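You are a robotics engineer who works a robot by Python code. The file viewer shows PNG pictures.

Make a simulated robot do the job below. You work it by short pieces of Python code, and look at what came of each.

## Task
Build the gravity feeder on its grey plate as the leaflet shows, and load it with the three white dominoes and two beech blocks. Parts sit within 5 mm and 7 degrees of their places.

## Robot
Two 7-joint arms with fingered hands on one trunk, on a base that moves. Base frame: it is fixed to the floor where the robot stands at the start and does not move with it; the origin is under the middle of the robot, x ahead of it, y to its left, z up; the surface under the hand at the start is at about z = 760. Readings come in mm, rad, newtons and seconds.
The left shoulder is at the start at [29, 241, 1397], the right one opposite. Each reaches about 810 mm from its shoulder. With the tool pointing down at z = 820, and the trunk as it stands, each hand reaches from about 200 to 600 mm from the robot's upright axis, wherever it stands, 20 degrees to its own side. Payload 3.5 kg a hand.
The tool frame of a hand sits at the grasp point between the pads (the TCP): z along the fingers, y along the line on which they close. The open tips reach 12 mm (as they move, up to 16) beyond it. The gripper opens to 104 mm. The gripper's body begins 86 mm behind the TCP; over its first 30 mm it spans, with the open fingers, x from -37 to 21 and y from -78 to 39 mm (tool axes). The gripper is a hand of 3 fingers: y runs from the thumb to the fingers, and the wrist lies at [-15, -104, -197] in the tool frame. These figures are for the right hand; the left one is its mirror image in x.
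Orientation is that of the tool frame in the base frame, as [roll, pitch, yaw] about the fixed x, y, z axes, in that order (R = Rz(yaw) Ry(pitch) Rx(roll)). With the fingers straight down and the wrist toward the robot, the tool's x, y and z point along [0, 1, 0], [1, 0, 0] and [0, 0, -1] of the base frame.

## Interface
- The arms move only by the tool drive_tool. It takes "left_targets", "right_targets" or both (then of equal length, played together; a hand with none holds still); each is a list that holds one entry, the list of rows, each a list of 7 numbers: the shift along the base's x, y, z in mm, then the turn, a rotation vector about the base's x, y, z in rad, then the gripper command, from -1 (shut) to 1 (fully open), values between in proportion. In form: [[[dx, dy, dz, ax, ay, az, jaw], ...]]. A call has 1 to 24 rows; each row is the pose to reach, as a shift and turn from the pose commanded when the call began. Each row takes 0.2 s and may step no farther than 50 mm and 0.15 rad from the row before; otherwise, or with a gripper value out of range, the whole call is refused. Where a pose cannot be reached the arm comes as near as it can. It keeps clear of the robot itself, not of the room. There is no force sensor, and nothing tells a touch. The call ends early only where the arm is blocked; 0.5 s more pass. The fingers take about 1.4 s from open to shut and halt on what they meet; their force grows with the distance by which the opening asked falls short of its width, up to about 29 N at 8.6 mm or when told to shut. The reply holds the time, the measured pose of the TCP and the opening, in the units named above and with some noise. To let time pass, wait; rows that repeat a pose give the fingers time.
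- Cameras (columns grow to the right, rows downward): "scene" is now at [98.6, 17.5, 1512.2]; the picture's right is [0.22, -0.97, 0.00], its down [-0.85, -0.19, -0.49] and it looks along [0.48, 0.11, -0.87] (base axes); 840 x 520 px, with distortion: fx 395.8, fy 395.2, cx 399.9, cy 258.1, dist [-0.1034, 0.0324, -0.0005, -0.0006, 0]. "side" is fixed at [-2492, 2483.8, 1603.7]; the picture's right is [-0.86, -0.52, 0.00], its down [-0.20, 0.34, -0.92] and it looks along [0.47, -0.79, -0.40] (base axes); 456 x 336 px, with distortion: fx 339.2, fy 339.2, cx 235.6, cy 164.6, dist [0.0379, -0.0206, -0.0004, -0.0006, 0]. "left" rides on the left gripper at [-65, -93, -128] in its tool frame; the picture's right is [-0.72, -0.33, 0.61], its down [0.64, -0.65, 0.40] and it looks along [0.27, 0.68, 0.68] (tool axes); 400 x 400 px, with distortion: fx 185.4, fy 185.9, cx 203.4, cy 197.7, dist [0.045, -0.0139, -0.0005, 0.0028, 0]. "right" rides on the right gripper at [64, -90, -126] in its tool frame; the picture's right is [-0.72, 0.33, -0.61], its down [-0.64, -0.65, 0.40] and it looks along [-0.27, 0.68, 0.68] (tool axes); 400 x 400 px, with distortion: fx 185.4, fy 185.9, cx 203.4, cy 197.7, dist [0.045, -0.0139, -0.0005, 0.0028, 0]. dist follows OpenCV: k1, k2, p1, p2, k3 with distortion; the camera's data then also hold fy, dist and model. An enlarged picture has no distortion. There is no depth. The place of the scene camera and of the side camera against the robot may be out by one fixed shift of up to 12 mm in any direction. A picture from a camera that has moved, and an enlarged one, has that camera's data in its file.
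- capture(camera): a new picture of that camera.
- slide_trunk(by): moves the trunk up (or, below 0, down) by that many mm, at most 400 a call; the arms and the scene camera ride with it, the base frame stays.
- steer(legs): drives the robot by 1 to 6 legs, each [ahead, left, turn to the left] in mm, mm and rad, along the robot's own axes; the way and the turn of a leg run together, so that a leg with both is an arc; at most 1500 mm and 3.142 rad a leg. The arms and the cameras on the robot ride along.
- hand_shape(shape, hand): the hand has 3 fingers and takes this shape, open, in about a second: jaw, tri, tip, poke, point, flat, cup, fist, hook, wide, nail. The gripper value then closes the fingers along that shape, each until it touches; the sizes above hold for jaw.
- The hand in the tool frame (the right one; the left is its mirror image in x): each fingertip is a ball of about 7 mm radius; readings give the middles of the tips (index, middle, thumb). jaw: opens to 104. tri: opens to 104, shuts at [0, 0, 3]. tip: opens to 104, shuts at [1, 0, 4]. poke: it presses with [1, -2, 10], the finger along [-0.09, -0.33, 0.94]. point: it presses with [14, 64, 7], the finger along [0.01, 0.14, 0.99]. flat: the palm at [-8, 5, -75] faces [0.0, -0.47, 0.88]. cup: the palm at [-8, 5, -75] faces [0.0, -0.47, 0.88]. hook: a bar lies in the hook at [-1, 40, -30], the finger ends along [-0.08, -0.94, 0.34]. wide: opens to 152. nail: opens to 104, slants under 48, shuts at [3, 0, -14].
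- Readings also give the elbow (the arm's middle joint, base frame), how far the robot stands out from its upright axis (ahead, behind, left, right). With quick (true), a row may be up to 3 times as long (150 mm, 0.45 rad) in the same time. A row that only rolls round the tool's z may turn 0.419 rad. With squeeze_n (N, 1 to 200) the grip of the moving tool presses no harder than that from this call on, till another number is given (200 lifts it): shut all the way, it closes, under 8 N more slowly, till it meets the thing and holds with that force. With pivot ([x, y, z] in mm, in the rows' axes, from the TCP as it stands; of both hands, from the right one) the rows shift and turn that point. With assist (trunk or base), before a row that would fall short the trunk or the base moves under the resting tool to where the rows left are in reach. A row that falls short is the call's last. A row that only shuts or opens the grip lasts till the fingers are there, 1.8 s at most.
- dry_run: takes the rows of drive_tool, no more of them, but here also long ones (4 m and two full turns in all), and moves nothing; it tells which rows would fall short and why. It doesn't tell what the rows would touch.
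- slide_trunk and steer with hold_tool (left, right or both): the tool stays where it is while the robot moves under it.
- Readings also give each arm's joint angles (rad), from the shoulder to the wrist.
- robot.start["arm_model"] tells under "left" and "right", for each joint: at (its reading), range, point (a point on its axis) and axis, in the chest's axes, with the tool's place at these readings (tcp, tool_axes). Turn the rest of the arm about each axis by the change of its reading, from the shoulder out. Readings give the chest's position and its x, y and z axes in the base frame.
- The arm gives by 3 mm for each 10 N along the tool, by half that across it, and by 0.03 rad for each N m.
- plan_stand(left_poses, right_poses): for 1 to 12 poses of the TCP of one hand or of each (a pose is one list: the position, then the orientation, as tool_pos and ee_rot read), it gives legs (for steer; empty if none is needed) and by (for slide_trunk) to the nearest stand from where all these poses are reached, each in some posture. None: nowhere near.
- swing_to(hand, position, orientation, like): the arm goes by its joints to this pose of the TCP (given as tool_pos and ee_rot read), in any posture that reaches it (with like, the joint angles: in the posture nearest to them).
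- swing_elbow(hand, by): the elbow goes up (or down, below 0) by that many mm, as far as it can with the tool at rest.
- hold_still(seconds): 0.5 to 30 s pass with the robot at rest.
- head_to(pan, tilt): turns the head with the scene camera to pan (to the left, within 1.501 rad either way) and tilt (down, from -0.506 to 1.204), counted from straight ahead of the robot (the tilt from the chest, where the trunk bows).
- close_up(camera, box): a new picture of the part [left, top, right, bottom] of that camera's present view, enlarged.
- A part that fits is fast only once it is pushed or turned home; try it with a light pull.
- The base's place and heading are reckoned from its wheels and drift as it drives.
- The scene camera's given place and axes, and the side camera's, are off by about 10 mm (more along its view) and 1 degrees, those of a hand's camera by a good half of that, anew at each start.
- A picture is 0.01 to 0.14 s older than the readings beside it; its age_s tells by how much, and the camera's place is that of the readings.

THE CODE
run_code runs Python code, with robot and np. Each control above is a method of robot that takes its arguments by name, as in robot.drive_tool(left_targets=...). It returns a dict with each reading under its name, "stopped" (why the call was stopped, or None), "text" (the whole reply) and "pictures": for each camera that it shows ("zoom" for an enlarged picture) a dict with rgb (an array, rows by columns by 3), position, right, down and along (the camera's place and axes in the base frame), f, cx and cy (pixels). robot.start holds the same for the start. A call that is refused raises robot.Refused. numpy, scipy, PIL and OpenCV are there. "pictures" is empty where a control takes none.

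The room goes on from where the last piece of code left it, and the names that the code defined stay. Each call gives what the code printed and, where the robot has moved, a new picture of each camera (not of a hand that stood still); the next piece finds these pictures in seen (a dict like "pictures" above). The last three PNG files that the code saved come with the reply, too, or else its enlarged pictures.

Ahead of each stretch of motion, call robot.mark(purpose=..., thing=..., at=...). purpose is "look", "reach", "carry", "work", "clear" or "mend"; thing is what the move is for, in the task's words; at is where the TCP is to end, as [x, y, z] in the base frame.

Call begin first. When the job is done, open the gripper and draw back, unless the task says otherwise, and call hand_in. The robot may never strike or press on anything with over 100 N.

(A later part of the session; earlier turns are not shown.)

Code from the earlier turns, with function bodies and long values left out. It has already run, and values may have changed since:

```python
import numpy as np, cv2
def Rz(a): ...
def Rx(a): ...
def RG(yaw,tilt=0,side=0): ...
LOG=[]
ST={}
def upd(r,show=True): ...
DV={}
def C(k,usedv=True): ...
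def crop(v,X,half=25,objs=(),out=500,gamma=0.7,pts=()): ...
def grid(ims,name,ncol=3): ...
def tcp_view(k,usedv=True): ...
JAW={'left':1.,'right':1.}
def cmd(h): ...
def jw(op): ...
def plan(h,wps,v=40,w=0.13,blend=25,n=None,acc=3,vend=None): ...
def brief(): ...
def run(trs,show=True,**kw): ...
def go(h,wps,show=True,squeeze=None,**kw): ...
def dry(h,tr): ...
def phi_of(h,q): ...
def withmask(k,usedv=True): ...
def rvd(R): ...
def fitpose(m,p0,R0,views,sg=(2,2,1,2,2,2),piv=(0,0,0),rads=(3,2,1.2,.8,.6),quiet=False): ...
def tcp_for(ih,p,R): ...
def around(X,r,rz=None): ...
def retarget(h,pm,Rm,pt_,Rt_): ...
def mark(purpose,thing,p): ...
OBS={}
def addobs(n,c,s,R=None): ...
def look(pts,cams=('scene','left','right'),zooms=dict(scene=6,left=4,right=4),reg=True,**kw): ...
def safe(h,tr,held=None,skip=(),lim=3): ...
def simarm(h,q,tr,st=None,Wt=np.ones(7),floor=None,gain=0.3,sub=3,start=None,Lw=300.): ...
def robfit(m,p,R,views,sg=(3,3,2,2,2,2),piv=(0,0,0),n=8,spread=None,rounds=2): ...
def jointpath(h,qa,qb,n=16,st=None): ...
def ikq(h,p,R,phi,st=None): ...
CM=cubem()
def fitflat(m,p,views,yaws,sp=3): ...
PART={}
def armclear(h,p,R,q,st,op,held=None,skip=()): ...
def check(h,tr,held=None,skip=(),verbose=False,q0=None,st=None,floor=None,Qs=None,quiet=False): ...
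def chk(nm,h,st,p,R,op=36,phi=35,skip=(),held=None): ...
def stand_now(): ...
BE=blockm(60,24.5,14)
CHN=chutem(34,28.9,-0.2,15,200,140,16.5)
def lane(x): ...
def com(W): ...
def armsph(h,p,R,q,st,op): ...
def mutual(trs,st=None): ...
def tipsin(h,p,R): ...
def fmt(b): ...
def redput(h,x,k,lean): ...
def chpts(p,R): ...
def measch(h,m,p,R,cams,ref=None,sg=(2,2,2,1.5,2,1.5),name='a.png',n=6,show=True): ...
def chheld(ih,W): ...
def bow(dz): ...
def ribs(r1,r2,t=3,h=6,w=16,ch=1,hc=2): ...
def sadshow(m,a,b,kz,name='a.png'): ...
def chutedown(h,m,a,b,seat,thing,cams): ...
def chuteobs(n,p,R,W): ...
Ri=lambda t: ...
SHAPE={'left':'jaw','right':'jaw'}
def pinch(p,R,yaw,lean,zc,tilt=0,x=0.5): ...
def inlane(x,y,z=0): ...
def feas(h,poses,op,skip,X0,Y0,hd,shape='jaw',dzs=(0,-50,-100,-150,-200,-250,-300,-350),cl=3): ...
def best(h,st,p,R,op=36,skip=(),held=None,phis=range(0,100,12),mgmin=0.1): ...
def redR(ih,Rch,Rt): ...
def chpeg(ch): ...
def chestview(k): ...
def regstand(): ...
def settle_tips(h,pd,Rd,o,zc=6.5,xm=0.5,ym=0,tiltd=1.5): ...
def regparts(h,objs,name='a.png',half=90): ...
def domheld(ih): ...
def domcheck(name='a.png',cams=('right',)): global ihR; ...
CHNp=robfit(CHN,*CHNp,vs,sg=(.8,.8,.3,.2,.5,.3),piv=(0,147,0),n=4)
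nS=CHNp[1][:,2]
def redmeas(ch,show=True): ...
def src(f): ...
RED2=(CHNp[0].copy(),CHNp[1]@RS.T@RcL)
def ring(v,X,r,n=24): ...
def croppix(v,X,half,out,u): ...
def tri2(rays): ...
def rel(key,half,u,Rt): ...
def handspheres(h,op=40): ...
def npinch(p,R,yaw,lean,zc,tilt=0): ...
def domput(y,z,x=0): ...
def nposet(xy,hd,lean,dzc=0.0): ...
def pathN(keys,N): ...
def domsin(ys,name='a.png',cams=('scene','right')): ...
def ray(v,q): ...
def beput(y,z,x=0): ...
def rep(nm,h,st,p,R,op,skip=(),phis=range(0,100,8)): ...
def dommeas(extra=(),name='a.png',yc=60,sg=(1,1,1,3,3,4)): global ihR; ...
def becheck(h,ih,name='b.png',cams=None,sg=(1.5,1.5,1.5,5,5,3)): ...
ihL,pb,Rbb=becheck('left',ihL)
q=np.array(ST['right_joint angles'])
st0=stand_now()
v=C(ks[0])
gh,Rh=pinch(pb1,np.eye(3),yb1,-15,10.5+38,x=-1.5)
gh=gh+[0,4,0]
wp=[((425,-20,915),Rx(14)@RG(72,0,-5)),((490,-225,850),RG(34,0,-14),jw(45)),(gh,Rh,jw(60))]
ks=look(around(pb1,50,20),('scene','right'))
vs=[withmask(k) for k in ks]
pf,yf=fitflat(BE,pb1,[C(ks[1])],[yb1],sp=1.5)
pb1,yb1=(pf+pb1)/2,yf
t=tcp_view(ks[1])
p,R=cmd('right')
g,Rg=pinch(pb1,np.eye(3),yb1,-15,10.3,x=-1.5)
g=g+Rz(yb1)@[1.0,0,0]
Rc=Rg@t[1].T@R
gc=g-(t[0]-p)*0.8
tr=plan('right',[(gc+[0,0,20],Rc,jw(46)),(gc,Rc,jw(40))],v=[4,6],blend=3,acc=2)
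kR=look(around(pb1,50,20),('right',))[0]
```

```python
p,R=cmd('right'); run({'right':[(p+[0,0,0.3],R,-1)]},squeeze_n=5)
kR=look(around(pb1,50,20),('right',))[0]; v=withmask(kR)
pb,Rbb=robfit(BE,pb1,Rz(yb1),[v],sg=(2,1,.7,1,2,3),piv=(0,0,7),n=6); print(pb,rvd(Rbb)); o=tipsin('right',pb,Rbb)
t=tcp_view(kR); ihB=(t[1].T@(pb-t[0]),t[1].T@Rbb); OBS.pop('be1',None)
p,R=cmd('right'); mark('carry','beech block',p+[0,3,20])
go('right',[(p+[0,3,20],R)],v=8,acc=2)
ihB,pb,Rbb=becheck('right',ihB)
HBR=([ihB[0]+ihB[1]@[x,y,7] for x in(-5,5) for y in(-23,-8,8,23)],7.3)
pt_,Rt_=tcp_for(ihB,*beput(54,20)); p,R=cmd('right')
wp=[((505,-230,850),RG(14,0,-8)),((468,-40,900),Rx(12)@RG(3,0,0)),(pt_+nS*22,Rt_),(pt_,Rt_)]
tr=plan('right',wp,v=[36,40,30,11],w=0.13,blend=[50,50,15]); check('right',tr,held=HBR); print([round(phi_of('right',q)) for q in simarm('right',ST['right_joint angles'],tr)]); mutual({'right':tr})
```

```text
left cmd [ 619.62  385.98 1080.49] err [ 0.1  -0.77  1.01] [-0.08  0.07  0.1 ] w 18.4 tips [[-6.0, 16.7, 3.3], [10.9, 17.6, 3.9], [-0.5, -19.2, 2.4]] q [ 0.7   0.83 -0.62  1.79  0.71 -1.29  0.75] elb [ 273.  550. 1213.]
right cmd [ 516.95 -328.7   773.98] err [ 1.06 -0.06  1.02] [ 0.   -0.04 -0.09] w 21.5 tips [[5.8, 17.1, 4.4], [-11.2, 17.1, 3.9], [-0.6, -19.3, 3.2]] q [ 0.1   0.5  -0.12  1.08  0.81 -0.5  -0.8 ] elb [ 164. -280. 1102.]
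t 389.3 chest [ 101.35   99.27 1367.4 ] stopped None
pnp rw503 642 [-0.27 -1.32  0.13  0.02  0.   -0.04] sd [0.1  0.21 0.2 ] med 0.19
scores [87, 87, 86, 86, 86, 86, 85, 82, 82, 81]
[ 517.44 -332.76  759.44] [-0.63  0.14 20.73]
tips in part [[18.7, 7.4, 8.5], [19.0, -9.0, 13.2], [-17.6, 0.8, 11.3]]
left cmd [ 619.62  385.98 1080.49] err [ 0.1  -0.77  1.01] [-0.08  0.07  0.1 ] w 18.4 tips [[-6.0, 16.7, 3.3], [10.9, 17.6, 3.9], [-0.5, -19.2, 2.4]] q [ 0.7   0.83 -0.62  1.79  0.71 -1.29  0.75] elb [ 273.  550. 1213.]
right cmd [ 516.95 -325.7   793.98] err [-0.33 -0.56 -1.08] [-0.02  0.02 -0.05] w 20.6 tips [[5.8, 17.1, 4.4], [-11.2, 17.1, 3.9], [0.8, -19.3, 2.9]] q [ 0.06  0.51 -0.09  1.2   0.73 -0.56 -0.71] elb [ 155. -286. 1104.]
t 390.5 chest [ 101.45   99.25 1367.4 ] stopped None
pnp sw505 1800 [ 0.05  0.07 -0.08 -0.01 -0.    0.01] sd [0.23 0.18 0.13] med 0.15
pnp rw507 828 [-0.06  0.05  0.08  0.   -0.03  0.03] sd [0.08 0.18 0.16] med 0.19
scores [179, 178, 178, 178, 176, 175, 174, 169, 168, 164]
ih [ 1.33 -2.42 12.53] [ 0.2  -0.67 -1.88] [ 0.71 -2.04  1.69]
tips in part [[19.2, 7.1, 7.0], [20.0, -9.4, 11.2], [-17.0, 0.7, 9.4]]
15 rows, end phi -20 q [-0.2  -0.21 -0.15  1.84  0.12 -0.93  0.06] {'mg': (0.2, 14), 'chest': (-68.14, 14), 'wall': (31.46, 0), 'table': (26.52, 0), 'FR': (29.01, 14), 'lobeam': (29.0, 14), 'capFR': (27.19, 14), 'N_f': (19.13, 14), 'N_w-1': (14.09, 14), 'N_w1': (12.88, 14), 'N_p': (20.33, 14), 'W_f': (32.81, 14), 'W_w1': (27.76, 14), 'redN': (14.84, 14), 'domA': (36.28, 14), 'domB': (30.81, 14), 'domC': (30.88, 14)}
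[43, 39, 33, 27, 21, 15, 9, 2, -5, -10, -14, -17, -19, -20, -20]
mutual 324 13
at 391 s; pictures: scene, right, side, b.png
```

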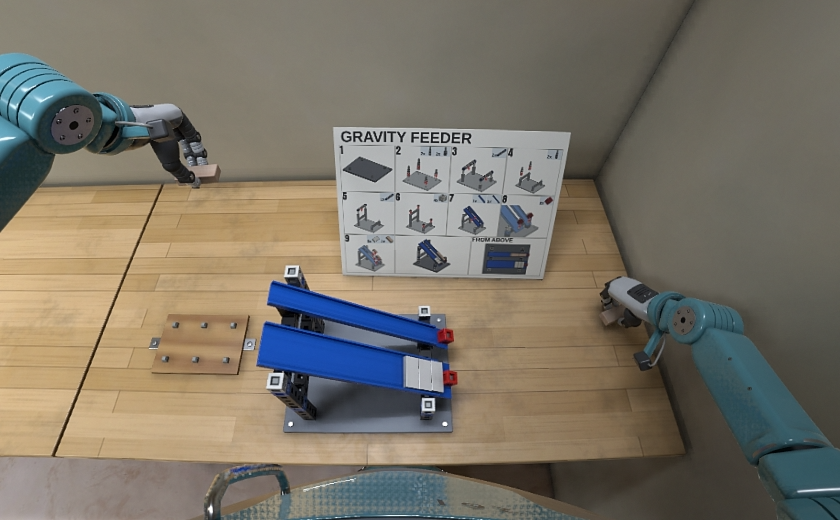

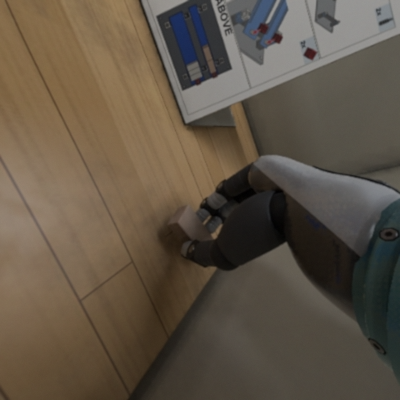

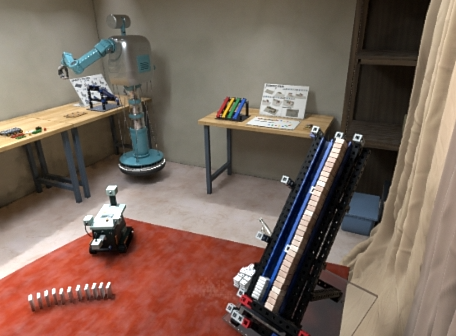

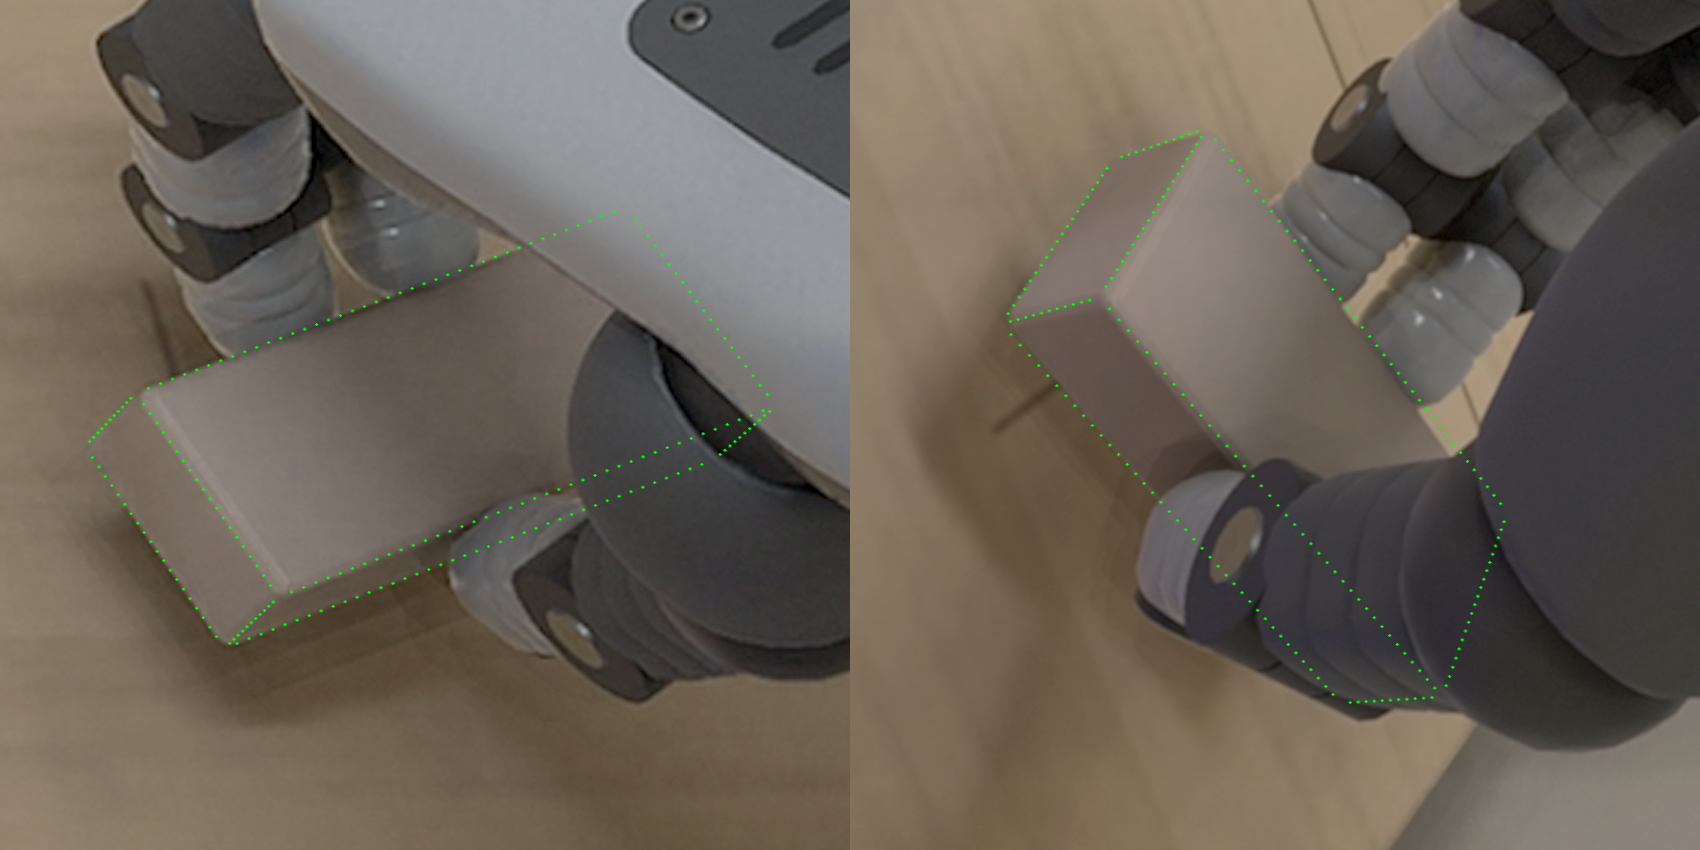

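```python
dry('right',tr)
for fl in (20,30): check('right',tr,held=HBR,floor=fl)
print([(r['time_s'],tuple(np.round(r['right_tool_pos']).astype(int).tolist()),round(phi_of('right',r['right_joint angles'])),np.round(r['right_ee_rot'],2).tolist(),r['stopped']) for r in LOG if 232<r['time_s']<244 or 182<r['time_s']<190 or 199<r['time_s']<207])
```

```text
every row is in reach
right fingertips at the last pose, as now bent (base frame): [[467.0, 117.0, 887.0], [470.0, 101.0, 880.0], [433.0, 106.0, 885.0]]
15 rows, end phi 19 q [-0.01  0.28 -0.61  1.84  0.07 -0.88  0.78] {'mg': (0.57, 9), 'chest': (25.1, 12), 'wall': (31.46, 0), 'table': (26.52, 0), 'FR': (29.01, 14), 'lobeam': (29.0, 14), 'capFR': (27.19, 14), 'N_f': (19.13, 14), 'N_w-1': (14.09, 14), 'N_w1': (12.88, 14), 'N_p': (20.33, 14), 'W_f': (32.81, 14), 'W_w1': (27.76, 14), 'redN': (14.84, 14), 'domA': (36.28, 14), 'domB': (30.81, 14), 'domC': (30.88, 14)}
15 rows, end phi 29 q [ 0.08  0.38 -0.75  1.84  0.04 -0.87  0.96] {'mg': (0.57, 9), 'chest': (43.15, 12), 'wall': (31.46, 0), 'table': (26.52, 0), 'FR': (29.01, 14), 'lobeam': (29.0, 14), 'capFR': (27.19, 14), 'N_f': (19.13, 14), 'N_w-1': (14.09, 14), 'N_w1': (12.88, 14), 'N_p': (20.33, 14), 'W_f': (32.81, 14), 'W_w1': (27.76, 14), 'redN': (14.84, 14), 'domA': (36.28, 14), 'domB': (30.81, 14), 'domC': (30.88, 14)}
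[(182.8, (763, -202, 780), 18, [3.14, -0.56, 0.71], None), (188.1, (496, 114, 873), 29, [3.14, -0.56, 1.64], None), (189.8, (496, 114, 848), 29, [3.14, -0.56, 1.66], None), (204.3, (331, 97, 872), 41, [3.13, -0.02, -3.03], None), (205.9, (332, 96, 845), 42, [3.12, -0.02, -3.01], None), (232.5, (452, -133, 800), 30, [3.14, -0.0, 1.74], None), (234.8, (454, -133, 801), 30, [3.14, -0.0, 1.74], None), (237.7, (419, -50, 908), 24, [3.14, -0.32, 1.72], None), (241.1, (370, 190, 946), 18, [3.14, -0.61, 1.7], None), (242.4, (369, 190, 930), 18, [3.13, -0.63, 1.71], None), (243.5, (369, 191, 920), 18, [3.13, -0.63, 1.7], None)]
at 391 s; pictures: scene, side
```

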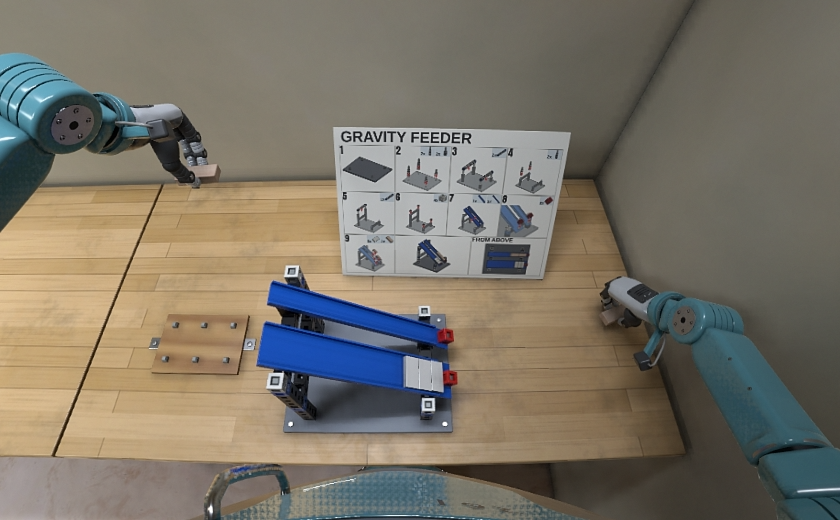

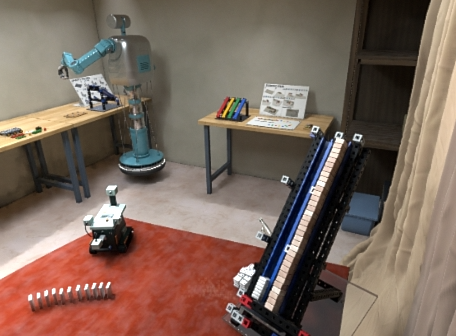

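```python
mark('carry','beech block',pt_)
run({'right':tr}); print(phi_of('right',ST['right_joint angles']))
def bemeas(h,ih,yc,extra=(),name='a.png',sg=(1,1,1,2,2,2)):
    c0=CHNp[0]+CHNp[1]@[0,yc,8]
    ks=look(around(c0,62,45),('scene',h)); vs=[withmask(k) for k in ks]; t=tcp_view(ks[-1]); print([k in DV for k in ks],'tcp-cmd',t[0]-cmd(h)[0])
    pb,Rb_=robfit(BE,t[0]+t[1]@ih[0],t[1]@ih[1],vs,sg=sg,piv=(0,0,7),n=6)
    a,b=fitpose(CHN,*CHNp,vs,sg=(.6,.6,.3,.05,.3,.2),piv=(0,0,0),rads=(1.5,1,.6),quiet=True)
    print('ih pred',CHNp[1].T@(t[0]+t[1]@ih[0]-CHNp[0]),'fit',CHNp[1].T@(pb-CHNp[0]),rvd(CHNp[1].T@Rb_),'chute',CHNp[1].T@(a-CHNp[0]),rvd(CHNp[1].T@b))
    tipsin(h,*CHNp)
    grid([crop(v,c0,58,[(BE,pb,Rb_),(CHN,a,b),(CM,*RED2),*extra],850,gamma=0.6) for v in vs],name,2); return pb,Rb_,a,(t[1].T@(pb-t[0]),t[1].T@Rb_)
pb,Rbb,a,ihB2=bemeas('right',ihB,48)
```

```text
left cmd [ 619.62  385.98 1080.49] err [ 0.11 -0.67  1.01] [-0.08  0.07  0.1 ] w 18.4 tips [[-6.0, 16.7, 3.3], [10.9, 17.6, 3.9], [-0.5, -19.2, 2.4]] q [ 0.7   0.83 -0.62  1.79  0.71 -1.29  0.75] elb [ 276.  552. 1210.]
right cmd [461.77  49.07 887.72] err [0.03 0.87 0.38] [ 0.24 -0.08 -0.01] w 19.9 tips [[5.8, 17.1, 4.4], [-11.2, 17.1, 3.9], [-0.3, -18.6, 2.8]] q [-0.07  0.21 -0.53  1.84  0.08 -0.87  0.67] elb [ 116. -189. 1070.]
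t 393.8 chest [ 101.48   99.45 1367.3 ] stopped None
12.9128386548008
pnp sw509 1800 [ 0.06  0.06 -0.06 -0.01  0.01  0.  ] sd [0.23 0.18 0.13] med 0.16
pnp rw511 1236 [-0.83 -0.31  0.64 -0.06  0.1  -0.11] sd [0.1  0.11 0.17] med 0.13
[True, True] tcp-cmd [-0.09 -0.07 -0.87]
scores [168, 167, 166, 165, 165, 164, 157, 156, 150, 149]
ih pred [-0.07 53.47 19.32] fit [-0.22 53.67 19.81] [ 0.24 -0.95  1.21] chute [0.14 0.02 0.09] [ 0.    0.1  -0.12]
tips in part [[19.1, 60.5, 26.4], [19.9, 44.1, 30.5], [-16.3, 53.2, 29.1]]
at 394 s; pictures: scene, right, side, a.png
```

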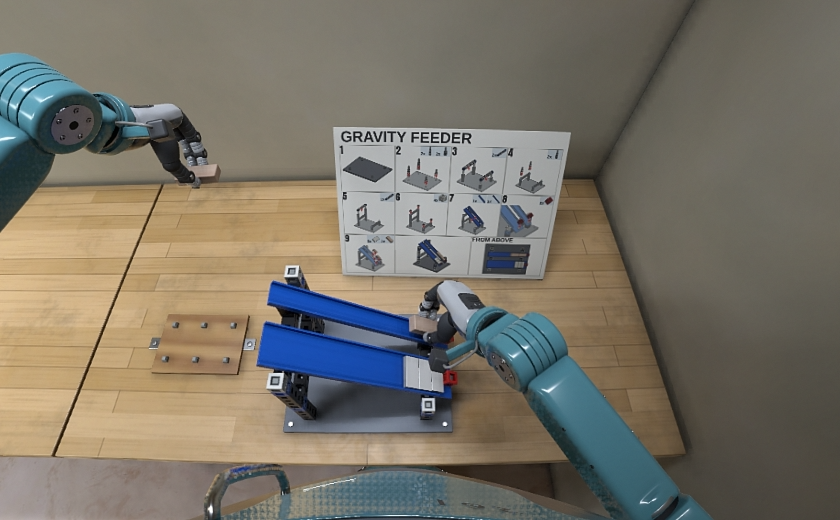

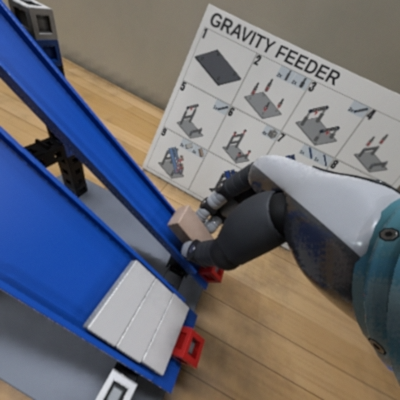

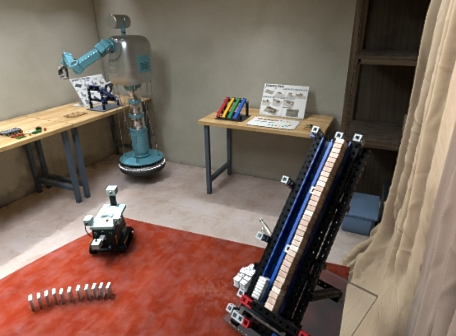

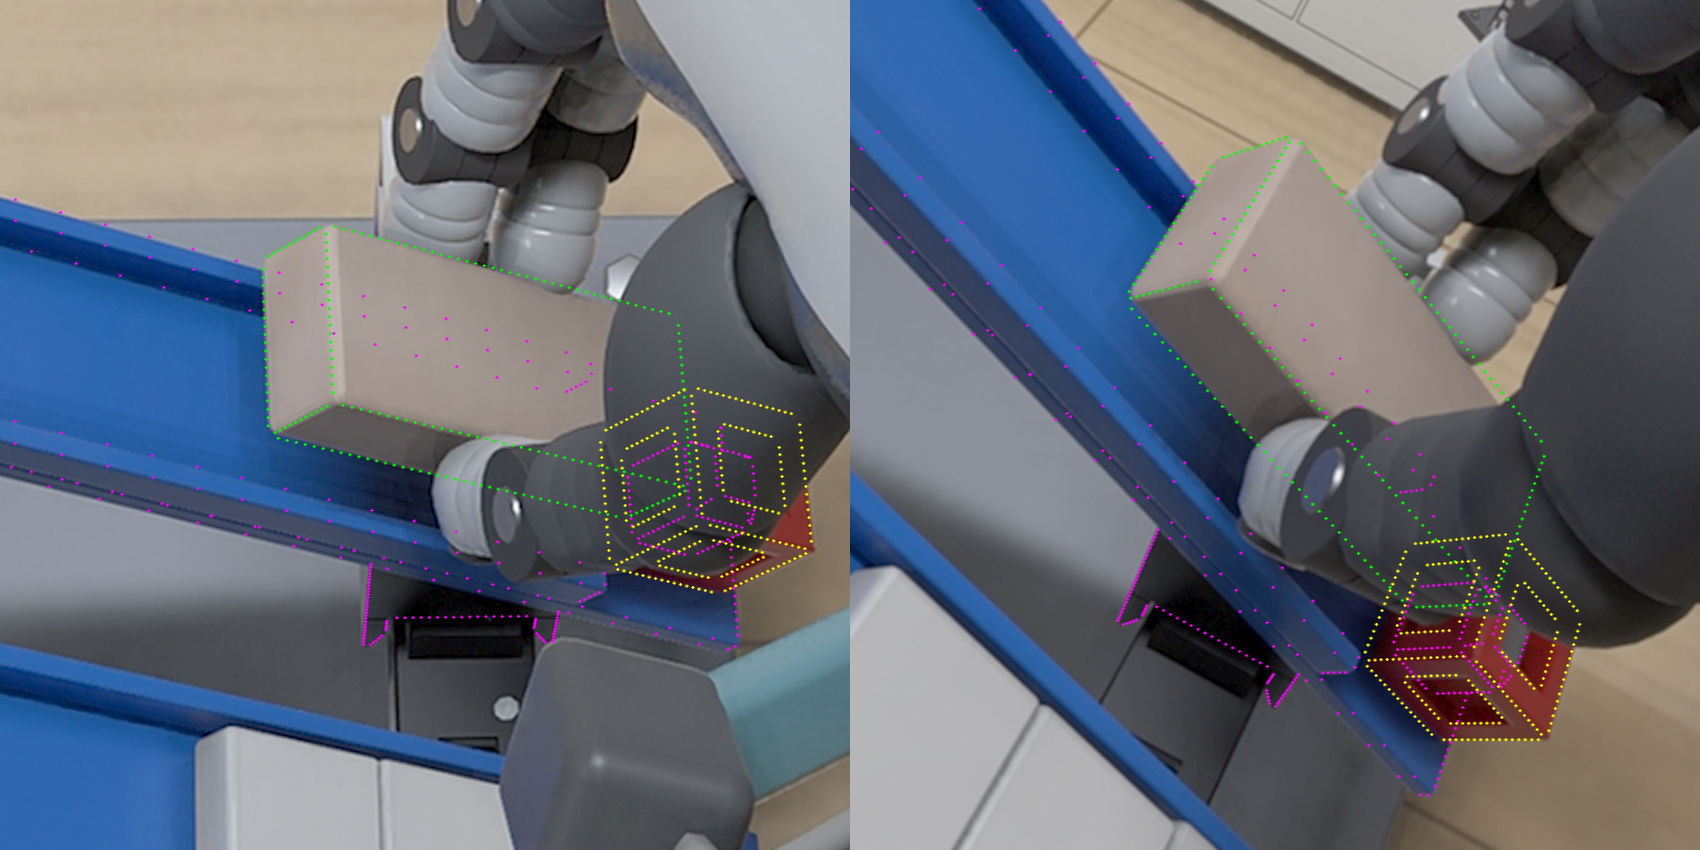

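```python
ihB=ihB2
tp,tR=beput(50,6.6,-0.3); pc,Rc=retarget('right',pb,Rbb,tp,tR@Rx(6))
tr=plan('right',[(pc+nS*8,Rc),(pc,Rc)],v=[4,3],w=0.04,blend=1.5,acc=2)
check('right',tr+[(pc,Rc,jw(36))])
mark('carry','beech block',pc)
run({'right':tr})
pb,Rbb,a,ihB2=bemeas('right',ihB,48)
```

```text
8 rows, end phi 16 q [-0.05  0.24 -0.52  1.76  0.21 -0.77  0.66] {'mg': (0.62, 0), 'chest': (17.91, 0), 'FR': (12.37, 7), 'lobeam': (24.62, 6), 'capFR': (10.5, 7), 'N_f': (7.11, 6), 'N_w-1': (4.53, 7), 'N_w1': (1.73, 6), 'N_p': (27.44, 6), 'W_f': (18.18, 7), 'W_w1': (13.43, 7), 'redW': (40.45, 7), 'redN': (22.34, 5), 'domA': (21.0, 7), 'domB': (16.38, 7), 'domC': (17.55, 7)}
left cmd [ 619.62  385.98 1080.49] err [ 0.1  -0.77  1.01] [-0.08  0.07  0.1 ] w 18.4 tips [[-6.0, 16.7, 3.3], [10.9, 17.6, 3.9], [-0.5, -19.2, 2.4]] q [ 0.7   0.83 -0.62  1.79  0.71 -1.29  0.75] elb [ 275.  553. 1210.]
right cmd [461.92  52.53 874.09] err [-0.59 -0.82 -0.19] [ 0.05 -0.3  -0.02] w 19.9 tips [[5.8, 17.1, 4.4], [-11.2, 17.1, 3.9], [-0.3, -18.6, 2.8]] q [-0.06  0.24 -0.52  1.76  0.21 -0.76  0.65] elb [ 119. -199. 1071.]
t 395.5 chest [ 101.36   99.36 1367.4 ] stopped None
pnp sw513 1800 [ 0.12  0.04 -0.   -0.01  0.01  0.  ] sd [0.23 0.18 0.13] med 0.15
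pnp rw515 1270 [ 0.21 -0.8   0.76 -0.16  0.08 -0.02] sd [0.08 0.1  0.15] med 0.14
[True, True] tcp-cmd [ 0.73 -0.36 -0.98]
scores [187, 186, 185, 183, 183, 177, 174, 173, 171, 168]
ih pred [ 0.57 49.62  6.72] fit [ 1.31 49.84  5.04] [ 8.67 -0.95  1.29] chute [ 0.15 -0.02  0.09] [ 0.    0.09 -0.14]
tips in part [[20.1, 55.5, 13.7], [20.6, 38.7, 16.1], [-15.4, 48.5, 16.2]]
at 396 s; pictures: scene, right, side, a.png
```

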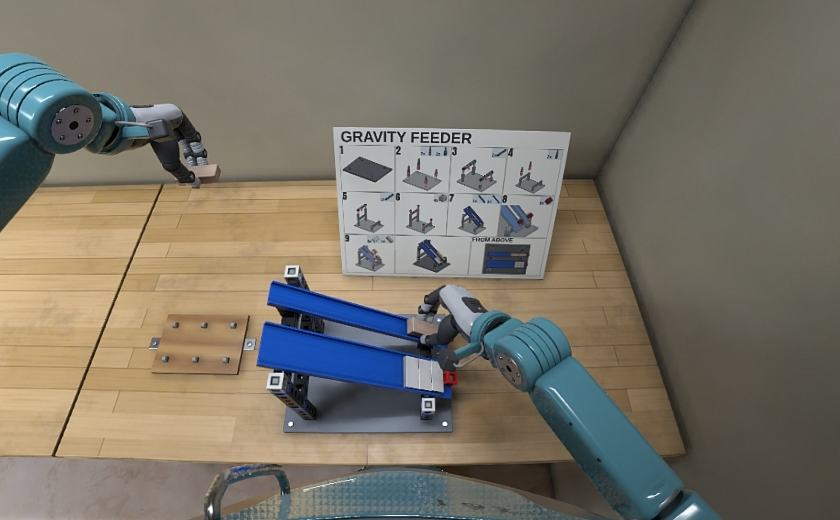

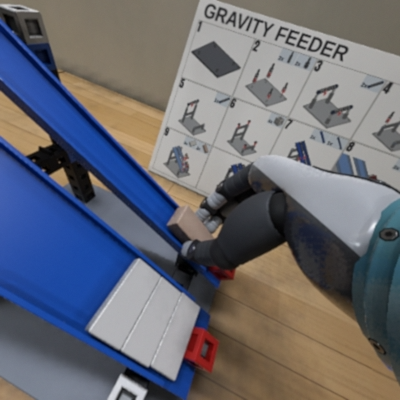

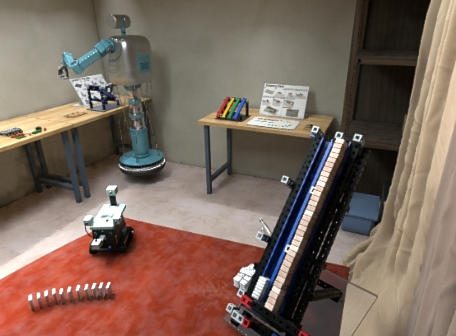

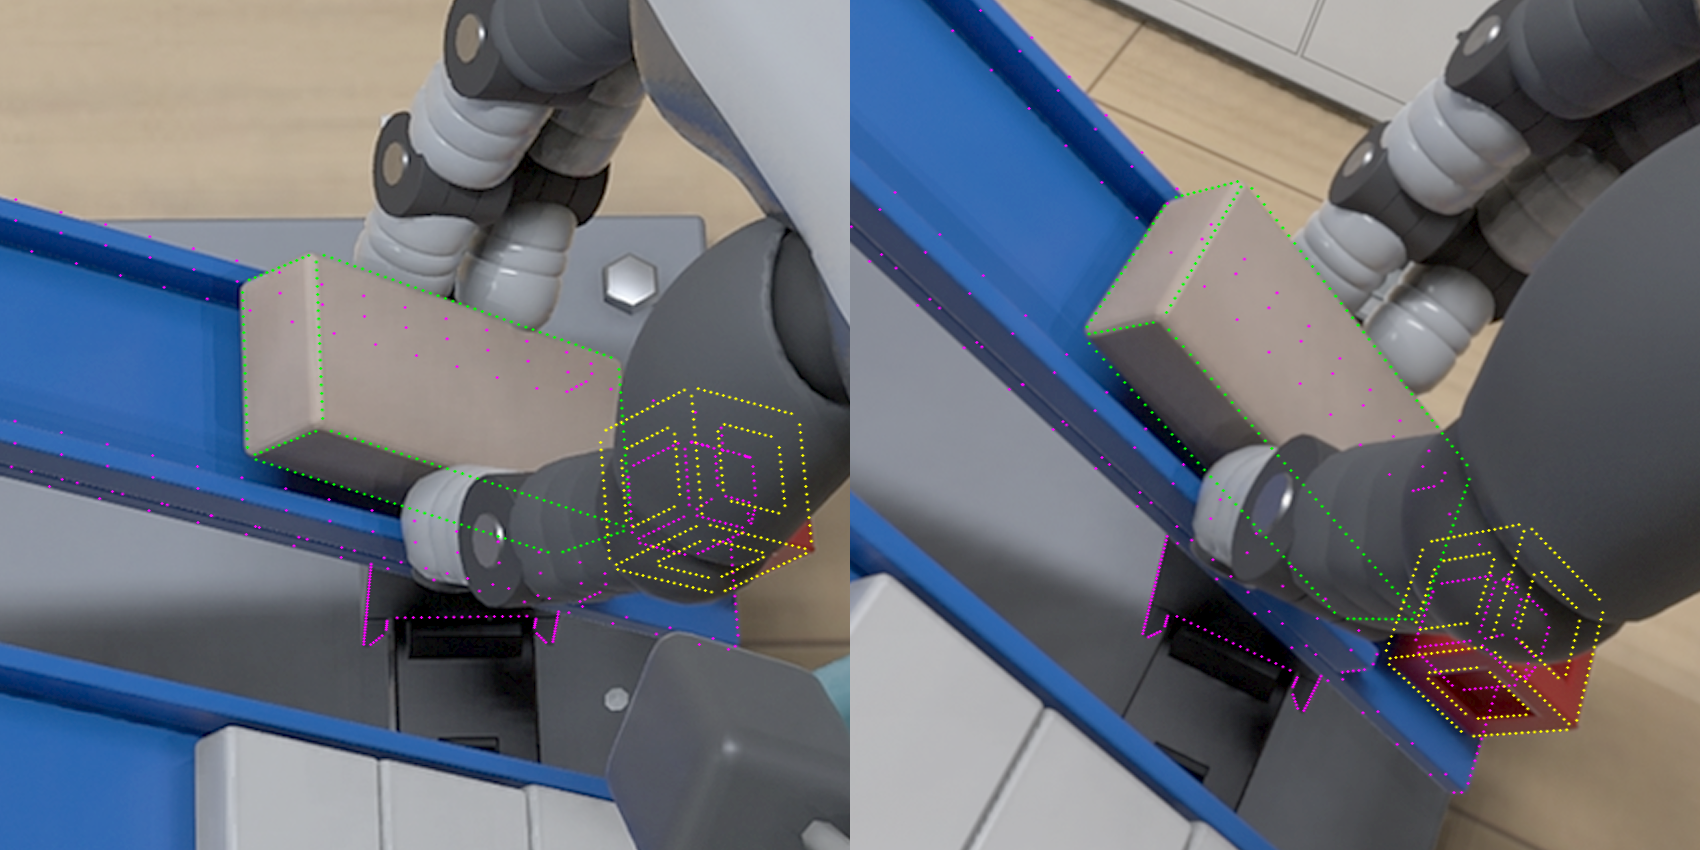

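```python
p,R=cmd('right'); p2=p+CHNp[1]@[-1.4,0,0]; mark('clear','beech block',p2+nS*30)
run({'right':[(p2,R,-1),(p2,R,-1),(p2,R,jw(34))]})
def besin(ys,h,name='a.png',cams=None):
    c0=CHNp[0]+CHNp[1]@[0,np.mean(ys),5]
    ks=look(around(c0,80,50),cams or ('scene',h)); vs=[withmask(k) for k in ks]; out=[]
    for y in ys:
        pb,Rb_=robfit(BE,*beput(y,0.5),vs,sg=(1.5,3,1,1.5,1.5,2),piv=(0,0,7),n=6); out.append((BE,pb,Rb_))
        print(CHNp[1].T@(pb-CHNp[0]),rvd(CHNp[1].T@Rb_))
    grid([crop(v,c0,45+20*len(ys),out+[(CM,*RED2),(CHN,*CHNp)],850,gamma=0.6) for v in vs],name,len(vs)); return out
BIN=besin([40],'right')
```

```text
left cmd [ 619.62  385.98 1080.49] err [ 0.1  -0.77  1.01] [-0.08  0.07  0.1 ] w 18.9 tips [[-6.0, 16.7, 3.3], [11.0, 16.7, 4.4], [0.5, -21.2, 2.6]] q [ 0.7   0.83 -0.62  1.79  0.71 -1.29  0.75] elb [ 275.  553. 1210.]
right cmd [460.52  52.52 874.1 ] err [ 0.13 -0.62  0.7 ] [ 0.05 -0.3  -0.02] w 31.9 tips [[5.3, 24.1, 3.0], [-11.0, 23.9, 4.2], [-0.8, -25.0, 2.8]] q [-0.06  0.24 -0.52  1.76  0.21 -0.76  0.65] elb [ 116. -200. 1071.]
t 397.0 chest [ 101.46   99.35 1367.4 ] stopped None
pnp sw517 1800 [ 0.16  0.08  0.03 -0.01  0.01  0.  ] sd [0.23 0.18 0.13] med 0.16
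pnp rw519 1343 [-0.15 -1.24  0.77  0.02  0.1  -0.07] sd [0.08 0.09 0.14] med 0.14
scores [179, 179, 178, 178, 178, 176, 170, 169, 166, 135]
[-1.   39.73  2.18] [-1.78 -0.71  0.87]
at 397 s; pictures: scene, right, side, a.png
```

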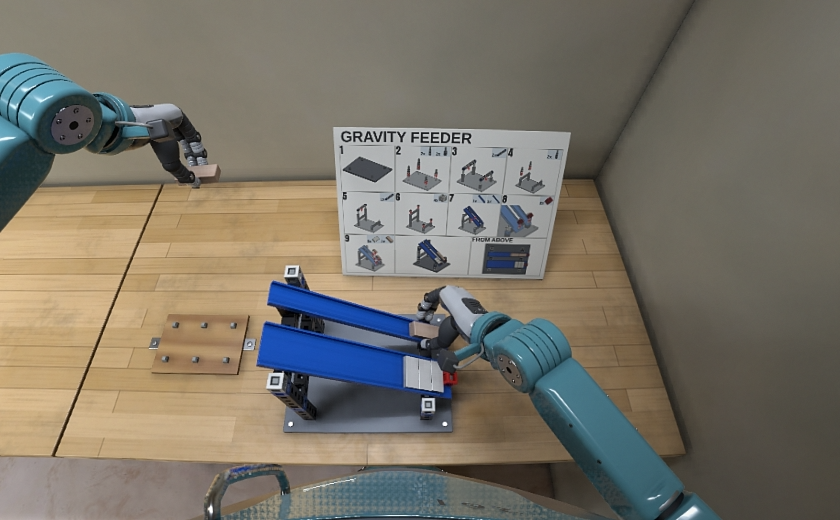

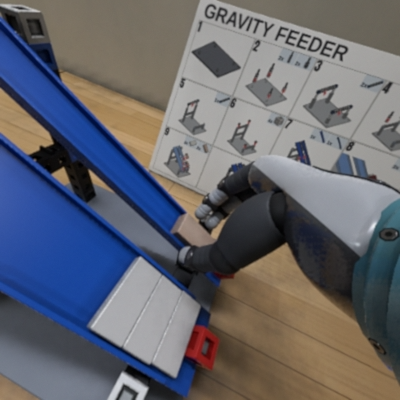

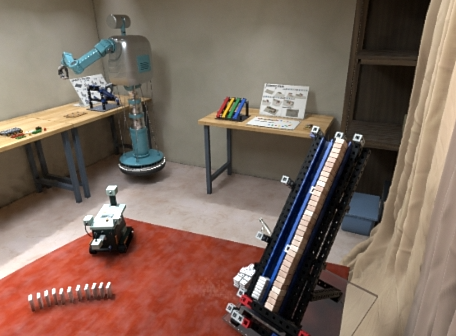

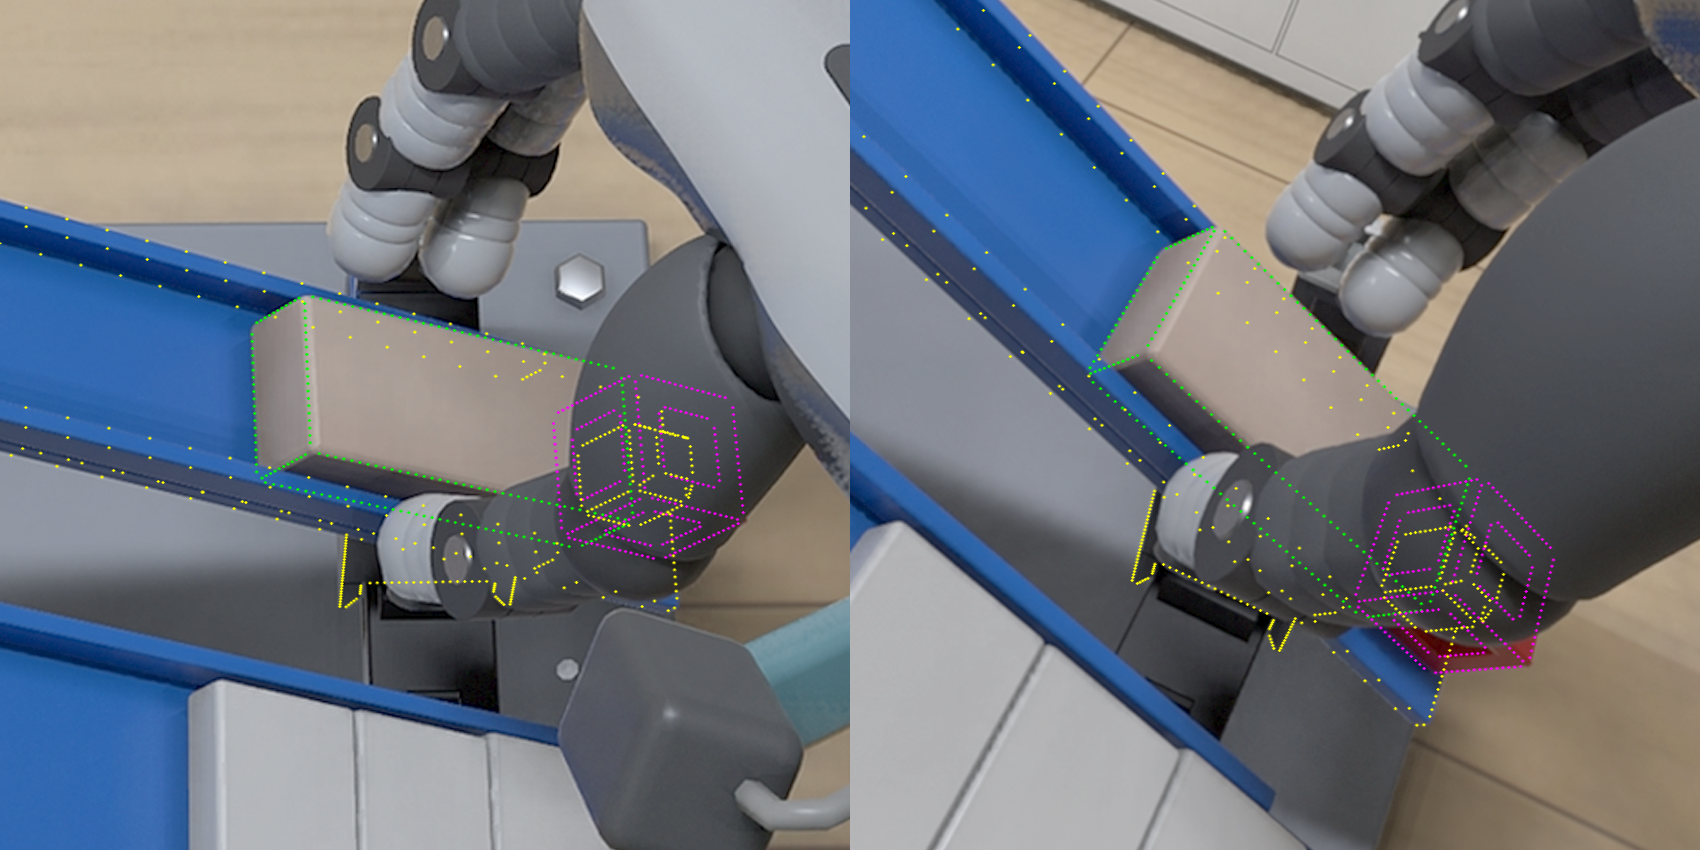

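```python
addobs('beA',CHNp[0]+CHNp[1]@[0,40,7.5],(24.5,60,15),CHNp[1])
ihL,pb,Rbb=becheck('left',ihL)
HB=([ihL[0]+ihL[1]@[x,y,7] for x in(-5,5) for y in(-23,-8,8,23)],7.3)
p,R=cmd('right'); pRp=np.array([455,-235,900.]); RRp=RG(30,0,-8)
trR=plan('right',[(p+nS*34,R,jw(36)),((462,-60,925),RG(6,0,12),jw(60)),(pRp,RRp,1.0)],v=[11,38,38],blend=[12,40]); check('right',trR,skip=('beA','N_w1','N_w-1','N_f')); print([round(phi_of('right',q)) for q in simarm('right',ST['right_joint angles'],trR)])
tp,tR=beput(112,21); pt_,Rt_=tcp_for(ihL,tp,tR@Rx(2)); print(pt_)
pl,Rl=cmd('left')
for xm,tl_ in((540,0),(560,0),(540,8)):
    wp=[((xm,255,1075),RG(3,tl_,8)),((495,125,1000),RG(1,tl_/2,24)),(pt_+nS*22,Rt_),(pt_,Rt_)]
    trL=plan('left',wp,v=[36,36,28,11],blend=[50,40,14]); check('left',trL,held=HB)
    Qs=[ikq('left',p_,R_,54) for p_,R_,j in trL]
    if any(q is None for q in Qs): print('none',[i for i,q in enumerate(Qs) if q is None])
    else: check('left',trL,held=HB,Qs=np.array(Qs))
    mutual({'left':trL,'right':trR})
```

```text
pnp lw522 1212 [ 1.15  1.72 -0.36  0.04  0.    0.  ] sd [0.24 0.21 0.08] med 0.2
scores [198, 193, 180, 179, 179, 179, 179, 178, 178, 177]
ih [ 0.99 -1.75 13.33] [0.17 0.83 0.39] [ 0.8  -0.53 -1.91]
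tips in part [[18.1, -5.3, 11.5], [17.9, 11.4, 8.3], [-19.9, 0.4, 10.0]]
13 rows, end phi 81 q [-0.08  1.03 -0.46  1.9   0.62 -0.63  0.1 ] {'mg': (0.47, 6), 'chest': (27.32, 0), 'wall': (-54.15, 12), 'FR': (15.8, 0), 'lobeam': (27.56, 0), 'capFR': (13.96, 0), 'N_p': (33.11, 0), 'W_f': (20.18, 0), 'W_w1': (15.62, 0), 'redW': (40.9, 0), 'redN': (26.61, 0), 'domA': (23.28, 0), 'domB': (19.02, 0), 'domC': (20.08, 0)}
[16, 17, 18, 20, 24, 30, 35, 44, 53, 62, 72, 78, 81]
[460.61  94.35 921.87]
16 rows, end phi 49 q [ 0.69 -0.09 -1.51  1.38 -0.13 -1.88  1.19] {'mg': (0.04, 9), 'chest': (24.74, 13), 'N_f': (19.44, 15), 'N_w-1': (14.26, 15), 'N_w1': (14.59, 15), 'W_f': (32.89, 15), 'W_w1': (27.84, 15), 'domC': (40.87, 15), 'beA': (15.08, 15)}
16 rows, end phi 54 q [ 0.75 -0.09 -1.58  1.38 -0.04 -1.89  1.26] {'mg': (0.04, 9), 'chest': (36.02, 15), 'N_f': (19.44, 15), 'N_w-1': (14.26, 15), 'N_w1': (14.59, 15), 'W_f': (32.89, 15), 'W_w1': (27.84, 15), 'domC': (40.87, 15), 'beA': (15.08, 15)}
mutual 112 9
16 rows, end phi 49 q [ 0.69 -0.09 -1.51  1.38 -0.13 -1.88  1.19] {'mg': (0.04, 9), 'chest': (24.69, 13), 'N_f': (19.44, 15), 'N_w-1': (14.26, 15), 'N_w1': (14.59, 15), 'W_f': (32.89, 15), 'W_w1': (27.84, 15), 'domC': (40.87, 15), 'beA': (15.08, 15)}
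16 rows, end phi 54 q [ 0.75 -0.09 -1.58  1.38 -0.04 -1.89  1.26] {'mg': (0.04, 9), 'chest': (36.02, 15), 'N_f': (19.44, 15), 'N_w-1': (14.26, 15), 'N_w1': (14.59, 15), 'W_f': (32.89, 15), 'W_w1': (27.84, 15), 'domC': (40.87, 15), 'beA': (15.08, 15)}
mutual 111 9
16 rows, end phi 44 q [ 0.64 -0.1  -1.45  1.38 -0.21 -1.87  1.13] {'mg': (0.06, 10), 'chest': (14.63, 13), 'N_f': (19.44, 15), 'N_w-1': (14.26, 15), 'N_w1': (14.59, 15), 'W_f': (32.89, 15), 'W_w1': (27.84, 15), 'domC': (40.87, 15), 'beA': (15.08, 15)}
16 rows, end phi 54 q [ 0.75 -0.09 -1.58  1.38 -0.04 -1.89  1.26] {'mg': (0.05, 10), 'chest': (36.02, 15), 'N_f': (19.44, 15), 'N_w-1': (14.26, 15), 'N_w1': (14.59, 15), 'W_f': (32.89, 15), 'W_w1': (27.84, 15), 'domC': (40.87, 15), 'beA': (15.08, 15)}
mutual 109 9
at 397 s; pictures: b.png
```

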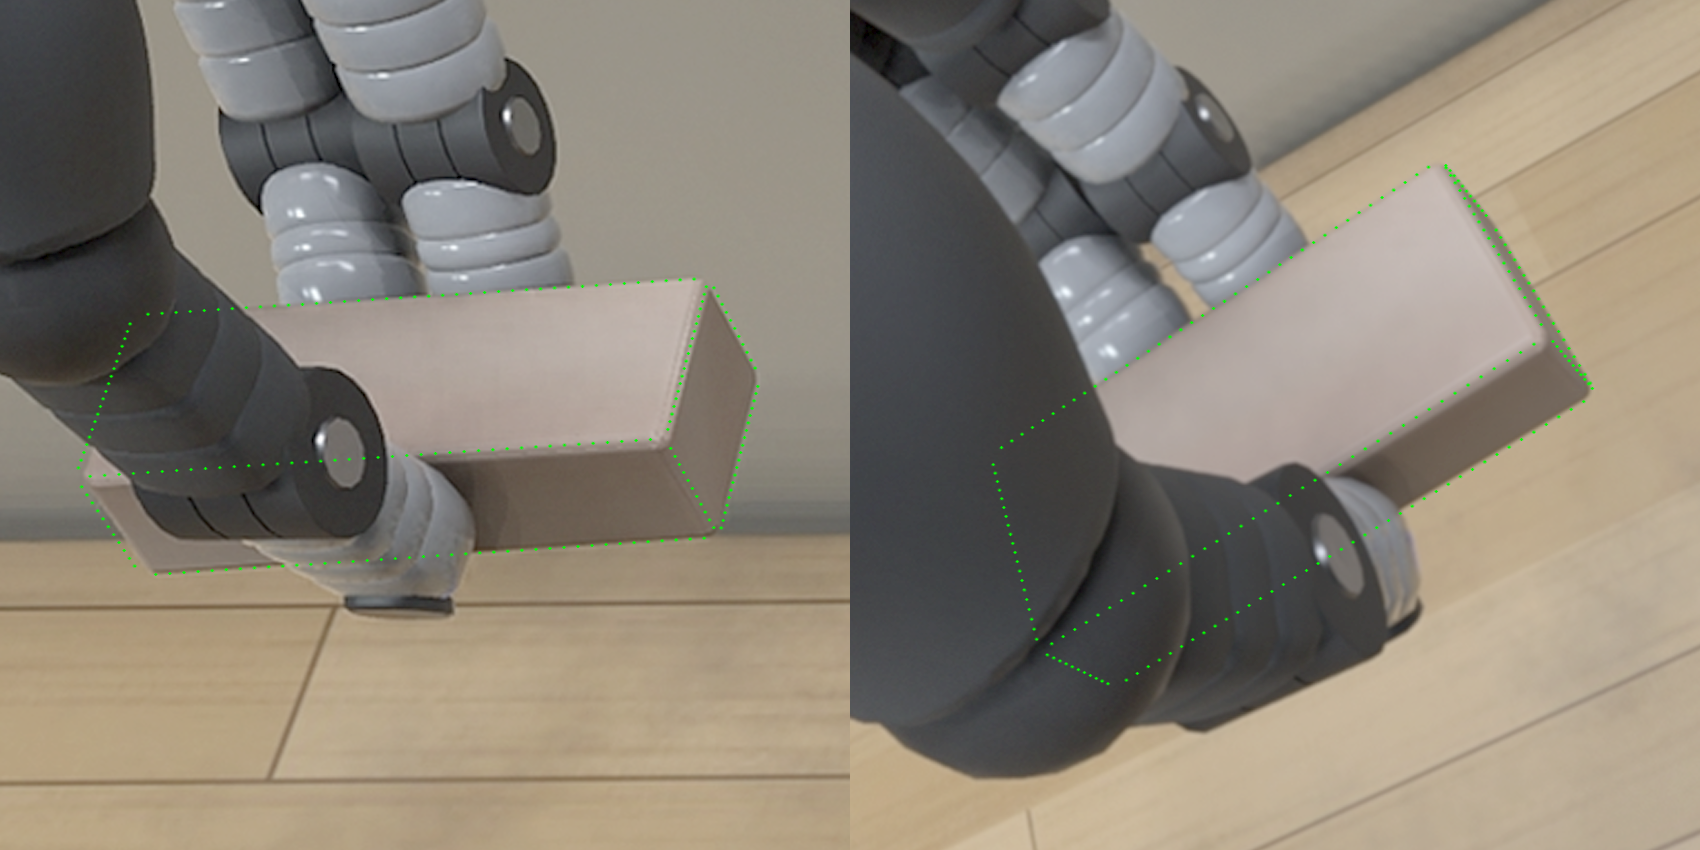

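```python
p,R=cmd('right'); trR=plan('right',[(p+nS*40,R,jw(40))],v=12,acc=2); check('right',trR,skip=('beA','N_w1','N_w-1','N_f')); qa=check.q
pRp=np.array([470,-205,915.]); RRp=RG(18,0,0)
for phi in(15,22):
    qb=ikq('right',pRp,RRp,phi); trj,Qs=jointpath('right',qa,qb); check('right',trj,Qs=Qs); print([np.round(t_[0]).tolist() for t_ in trj[::3]])
for w1,w2 in ((((545,255,1068),RG(3,0,4)),((500,130,980),RG(1,0,16))),(((545,250,1065),RG(3,0,0)),((505,135,985),RG(1,0,12))),(((550,250,1065),RG(3,0,2)),((515,130,975),RG(1,0,14)))):
    wp=[w1,w2,(pt_+nS*18,Rx(-3)@Rt_),(pt_,Rt_)]
    trL=plan('left',wp,v=[36,36,28,10],blend=[50,40,12]); check('left',trL,held=HB)
    print([round(q[5],2) for q in simarm('left',ST['left_joint angles'],trL)])
```

```text
5 rows, end phi 21 q [-0.06  0.31 -0.48  1.91  0.27 -0.87  0.66] {'mg': (0.61, 4), 'chest': (27.93, 0), 'FR': (16.89, 0), 'lobeam': (28.85, 0), 'capFR': (15.03, 0), 'N_p': (33.4, 0), 'W_f': (21.18, 0), 'W_w1': (16.34, 0), 'redW': (41.16, 0), 'redN': (26.78, 0), 'domA': (24.39, 0), 'domB': (20.3, 0), 'domC': (21.32, 0)}
16 rows, end phi 15 q [-0.11  0.18  0.24  1.94  0.51 -1.25 -0.49] {'mg': (0.58, 15), 'chest': (43.49, 0), 'N_w-1': (42.79, 0), 'N_w1': (40.48, 0), 'redN': (42.57, 0), 'beA': (34.45, 0)}
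[[461.0, 30.0, 907.0], [478.0, -18.0, 908.0], [487.0, -66.0, 910.0], [488.0, -114.0, 912.0], [482.0, -161.0, 913.0], [469.0, -205.0, 915.0]]
16 rows, end phi 22 q [-0.13  0.27  0.17  1.94  0.54 -1.2  -0.39] {'mg': (0.58, 15), 'chest': (43.49, 0), 'N_w-1': (42.79, 0), 'N_w1': (40.48, 0), 'redN': (42.57, 0), 'beA': (34.45, 0)}
[[461.0, 30.0, 907.0], [474.0, -18.0, 905.0], [481.0, -66.0, 905.0], [482.0, -113.0, 907.0], [478.0, -160.0, 910.0], [469.0, -205.0, 915.0]]
16 rows, end phi 46 q [ 0.66 -0.09 -1.49  1.38 -0.17 -1.88  1.17] {'mg': (0.12, 12), 'chest': (20.85, 15), 'FLp': (40.94, 7), 'capF': (35.91, 7), 'N_f': (19.44, 15), 'N_w-1': (14.26, 15), 'N_w1': (14.59, 15), 'W_f': (32.89, 15), 'W_w1': (27.84, 15), 'domC': (40.87, 15), 'beA': (15.08, 15)}
[np.float64(-1.32), np.float64(-1.37), np.float64(-1.47), np.float64(-1.57), np.float64(-1.66), np.float64(-1.73), np.float64(-1.78), np.float64(-1.8), np.float64(-1.82), np.float64(-1.83), np.float64(-1.86), np.float64(-1.88), np.float64(-1.89), np.float64(-1.88), np.float64(-1.88), np.float64(-1.88)]
16 rows, end phi 46 q [ 0.66 -0.09 -1.48  1.38 -0.18 -1.88  1.16] {'mg': (0.12, 12), 'chest': (19.61, 15), 'FLp': (41.34, 7), 'capF': (36.02, 7), 'N_f': (19.44, 15), 'N_w-1': (14.26, 15), 'N_w1': (14.59, 15), 'W_f': (32.89, 15), 'W_w1': (27.84, 15), 'domC': (40.87, 15), 'beA': (15.08, 15)}
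[np.float64(-1.31), np.float64(-1.36), np.float64(-1.44), np.float64(-1.52), np.float64(-1.6), np.float64(-1.66), np.float64(-1.72), np.float64(-1.75), np.float64(-1.77), np.float64(-1.79), np.float64(-1.83), np.float64(-1.87), np.float64(-1.89), np.float64(-1.88), np.float64(-1.88), np.float64(-1.88)]
16 rows, end phi 46 q [ 0.66 -0.09 -1.48  1.38 -0.18 -1.88  1.16] {'mg': (0.12, 12), 'chest': (19.69, 15), 'FLp': (41.86, 7), 'capF': (35.88, 7), 'N_f': (19.44, 15), 'N_w-1': (14.26, 15), 'N_w1': (14.59, 15), 'W_f': (32.89, 15), 'W_w1': (27.84, 15), 'domC': (40.87, 15), 'beA': (15.08, 15)}
[np.float64(-1.31), np.float64(-1.37), np.float64(-1.45), np.float64(-1.54), np.float64(-1.62), np.float64(-1.69), np.float64(-1.73), np.float64(-1.75), np.float64(-1.76), np.float64(-1.77), np.float64(-1.81), np.float64(-1.85), np.float64(-1.89), np.float64(-1.88), np.float64(-1.88), np.float64(-1.88)]
at 397 s; pictures: none, as the robot has not moved
```

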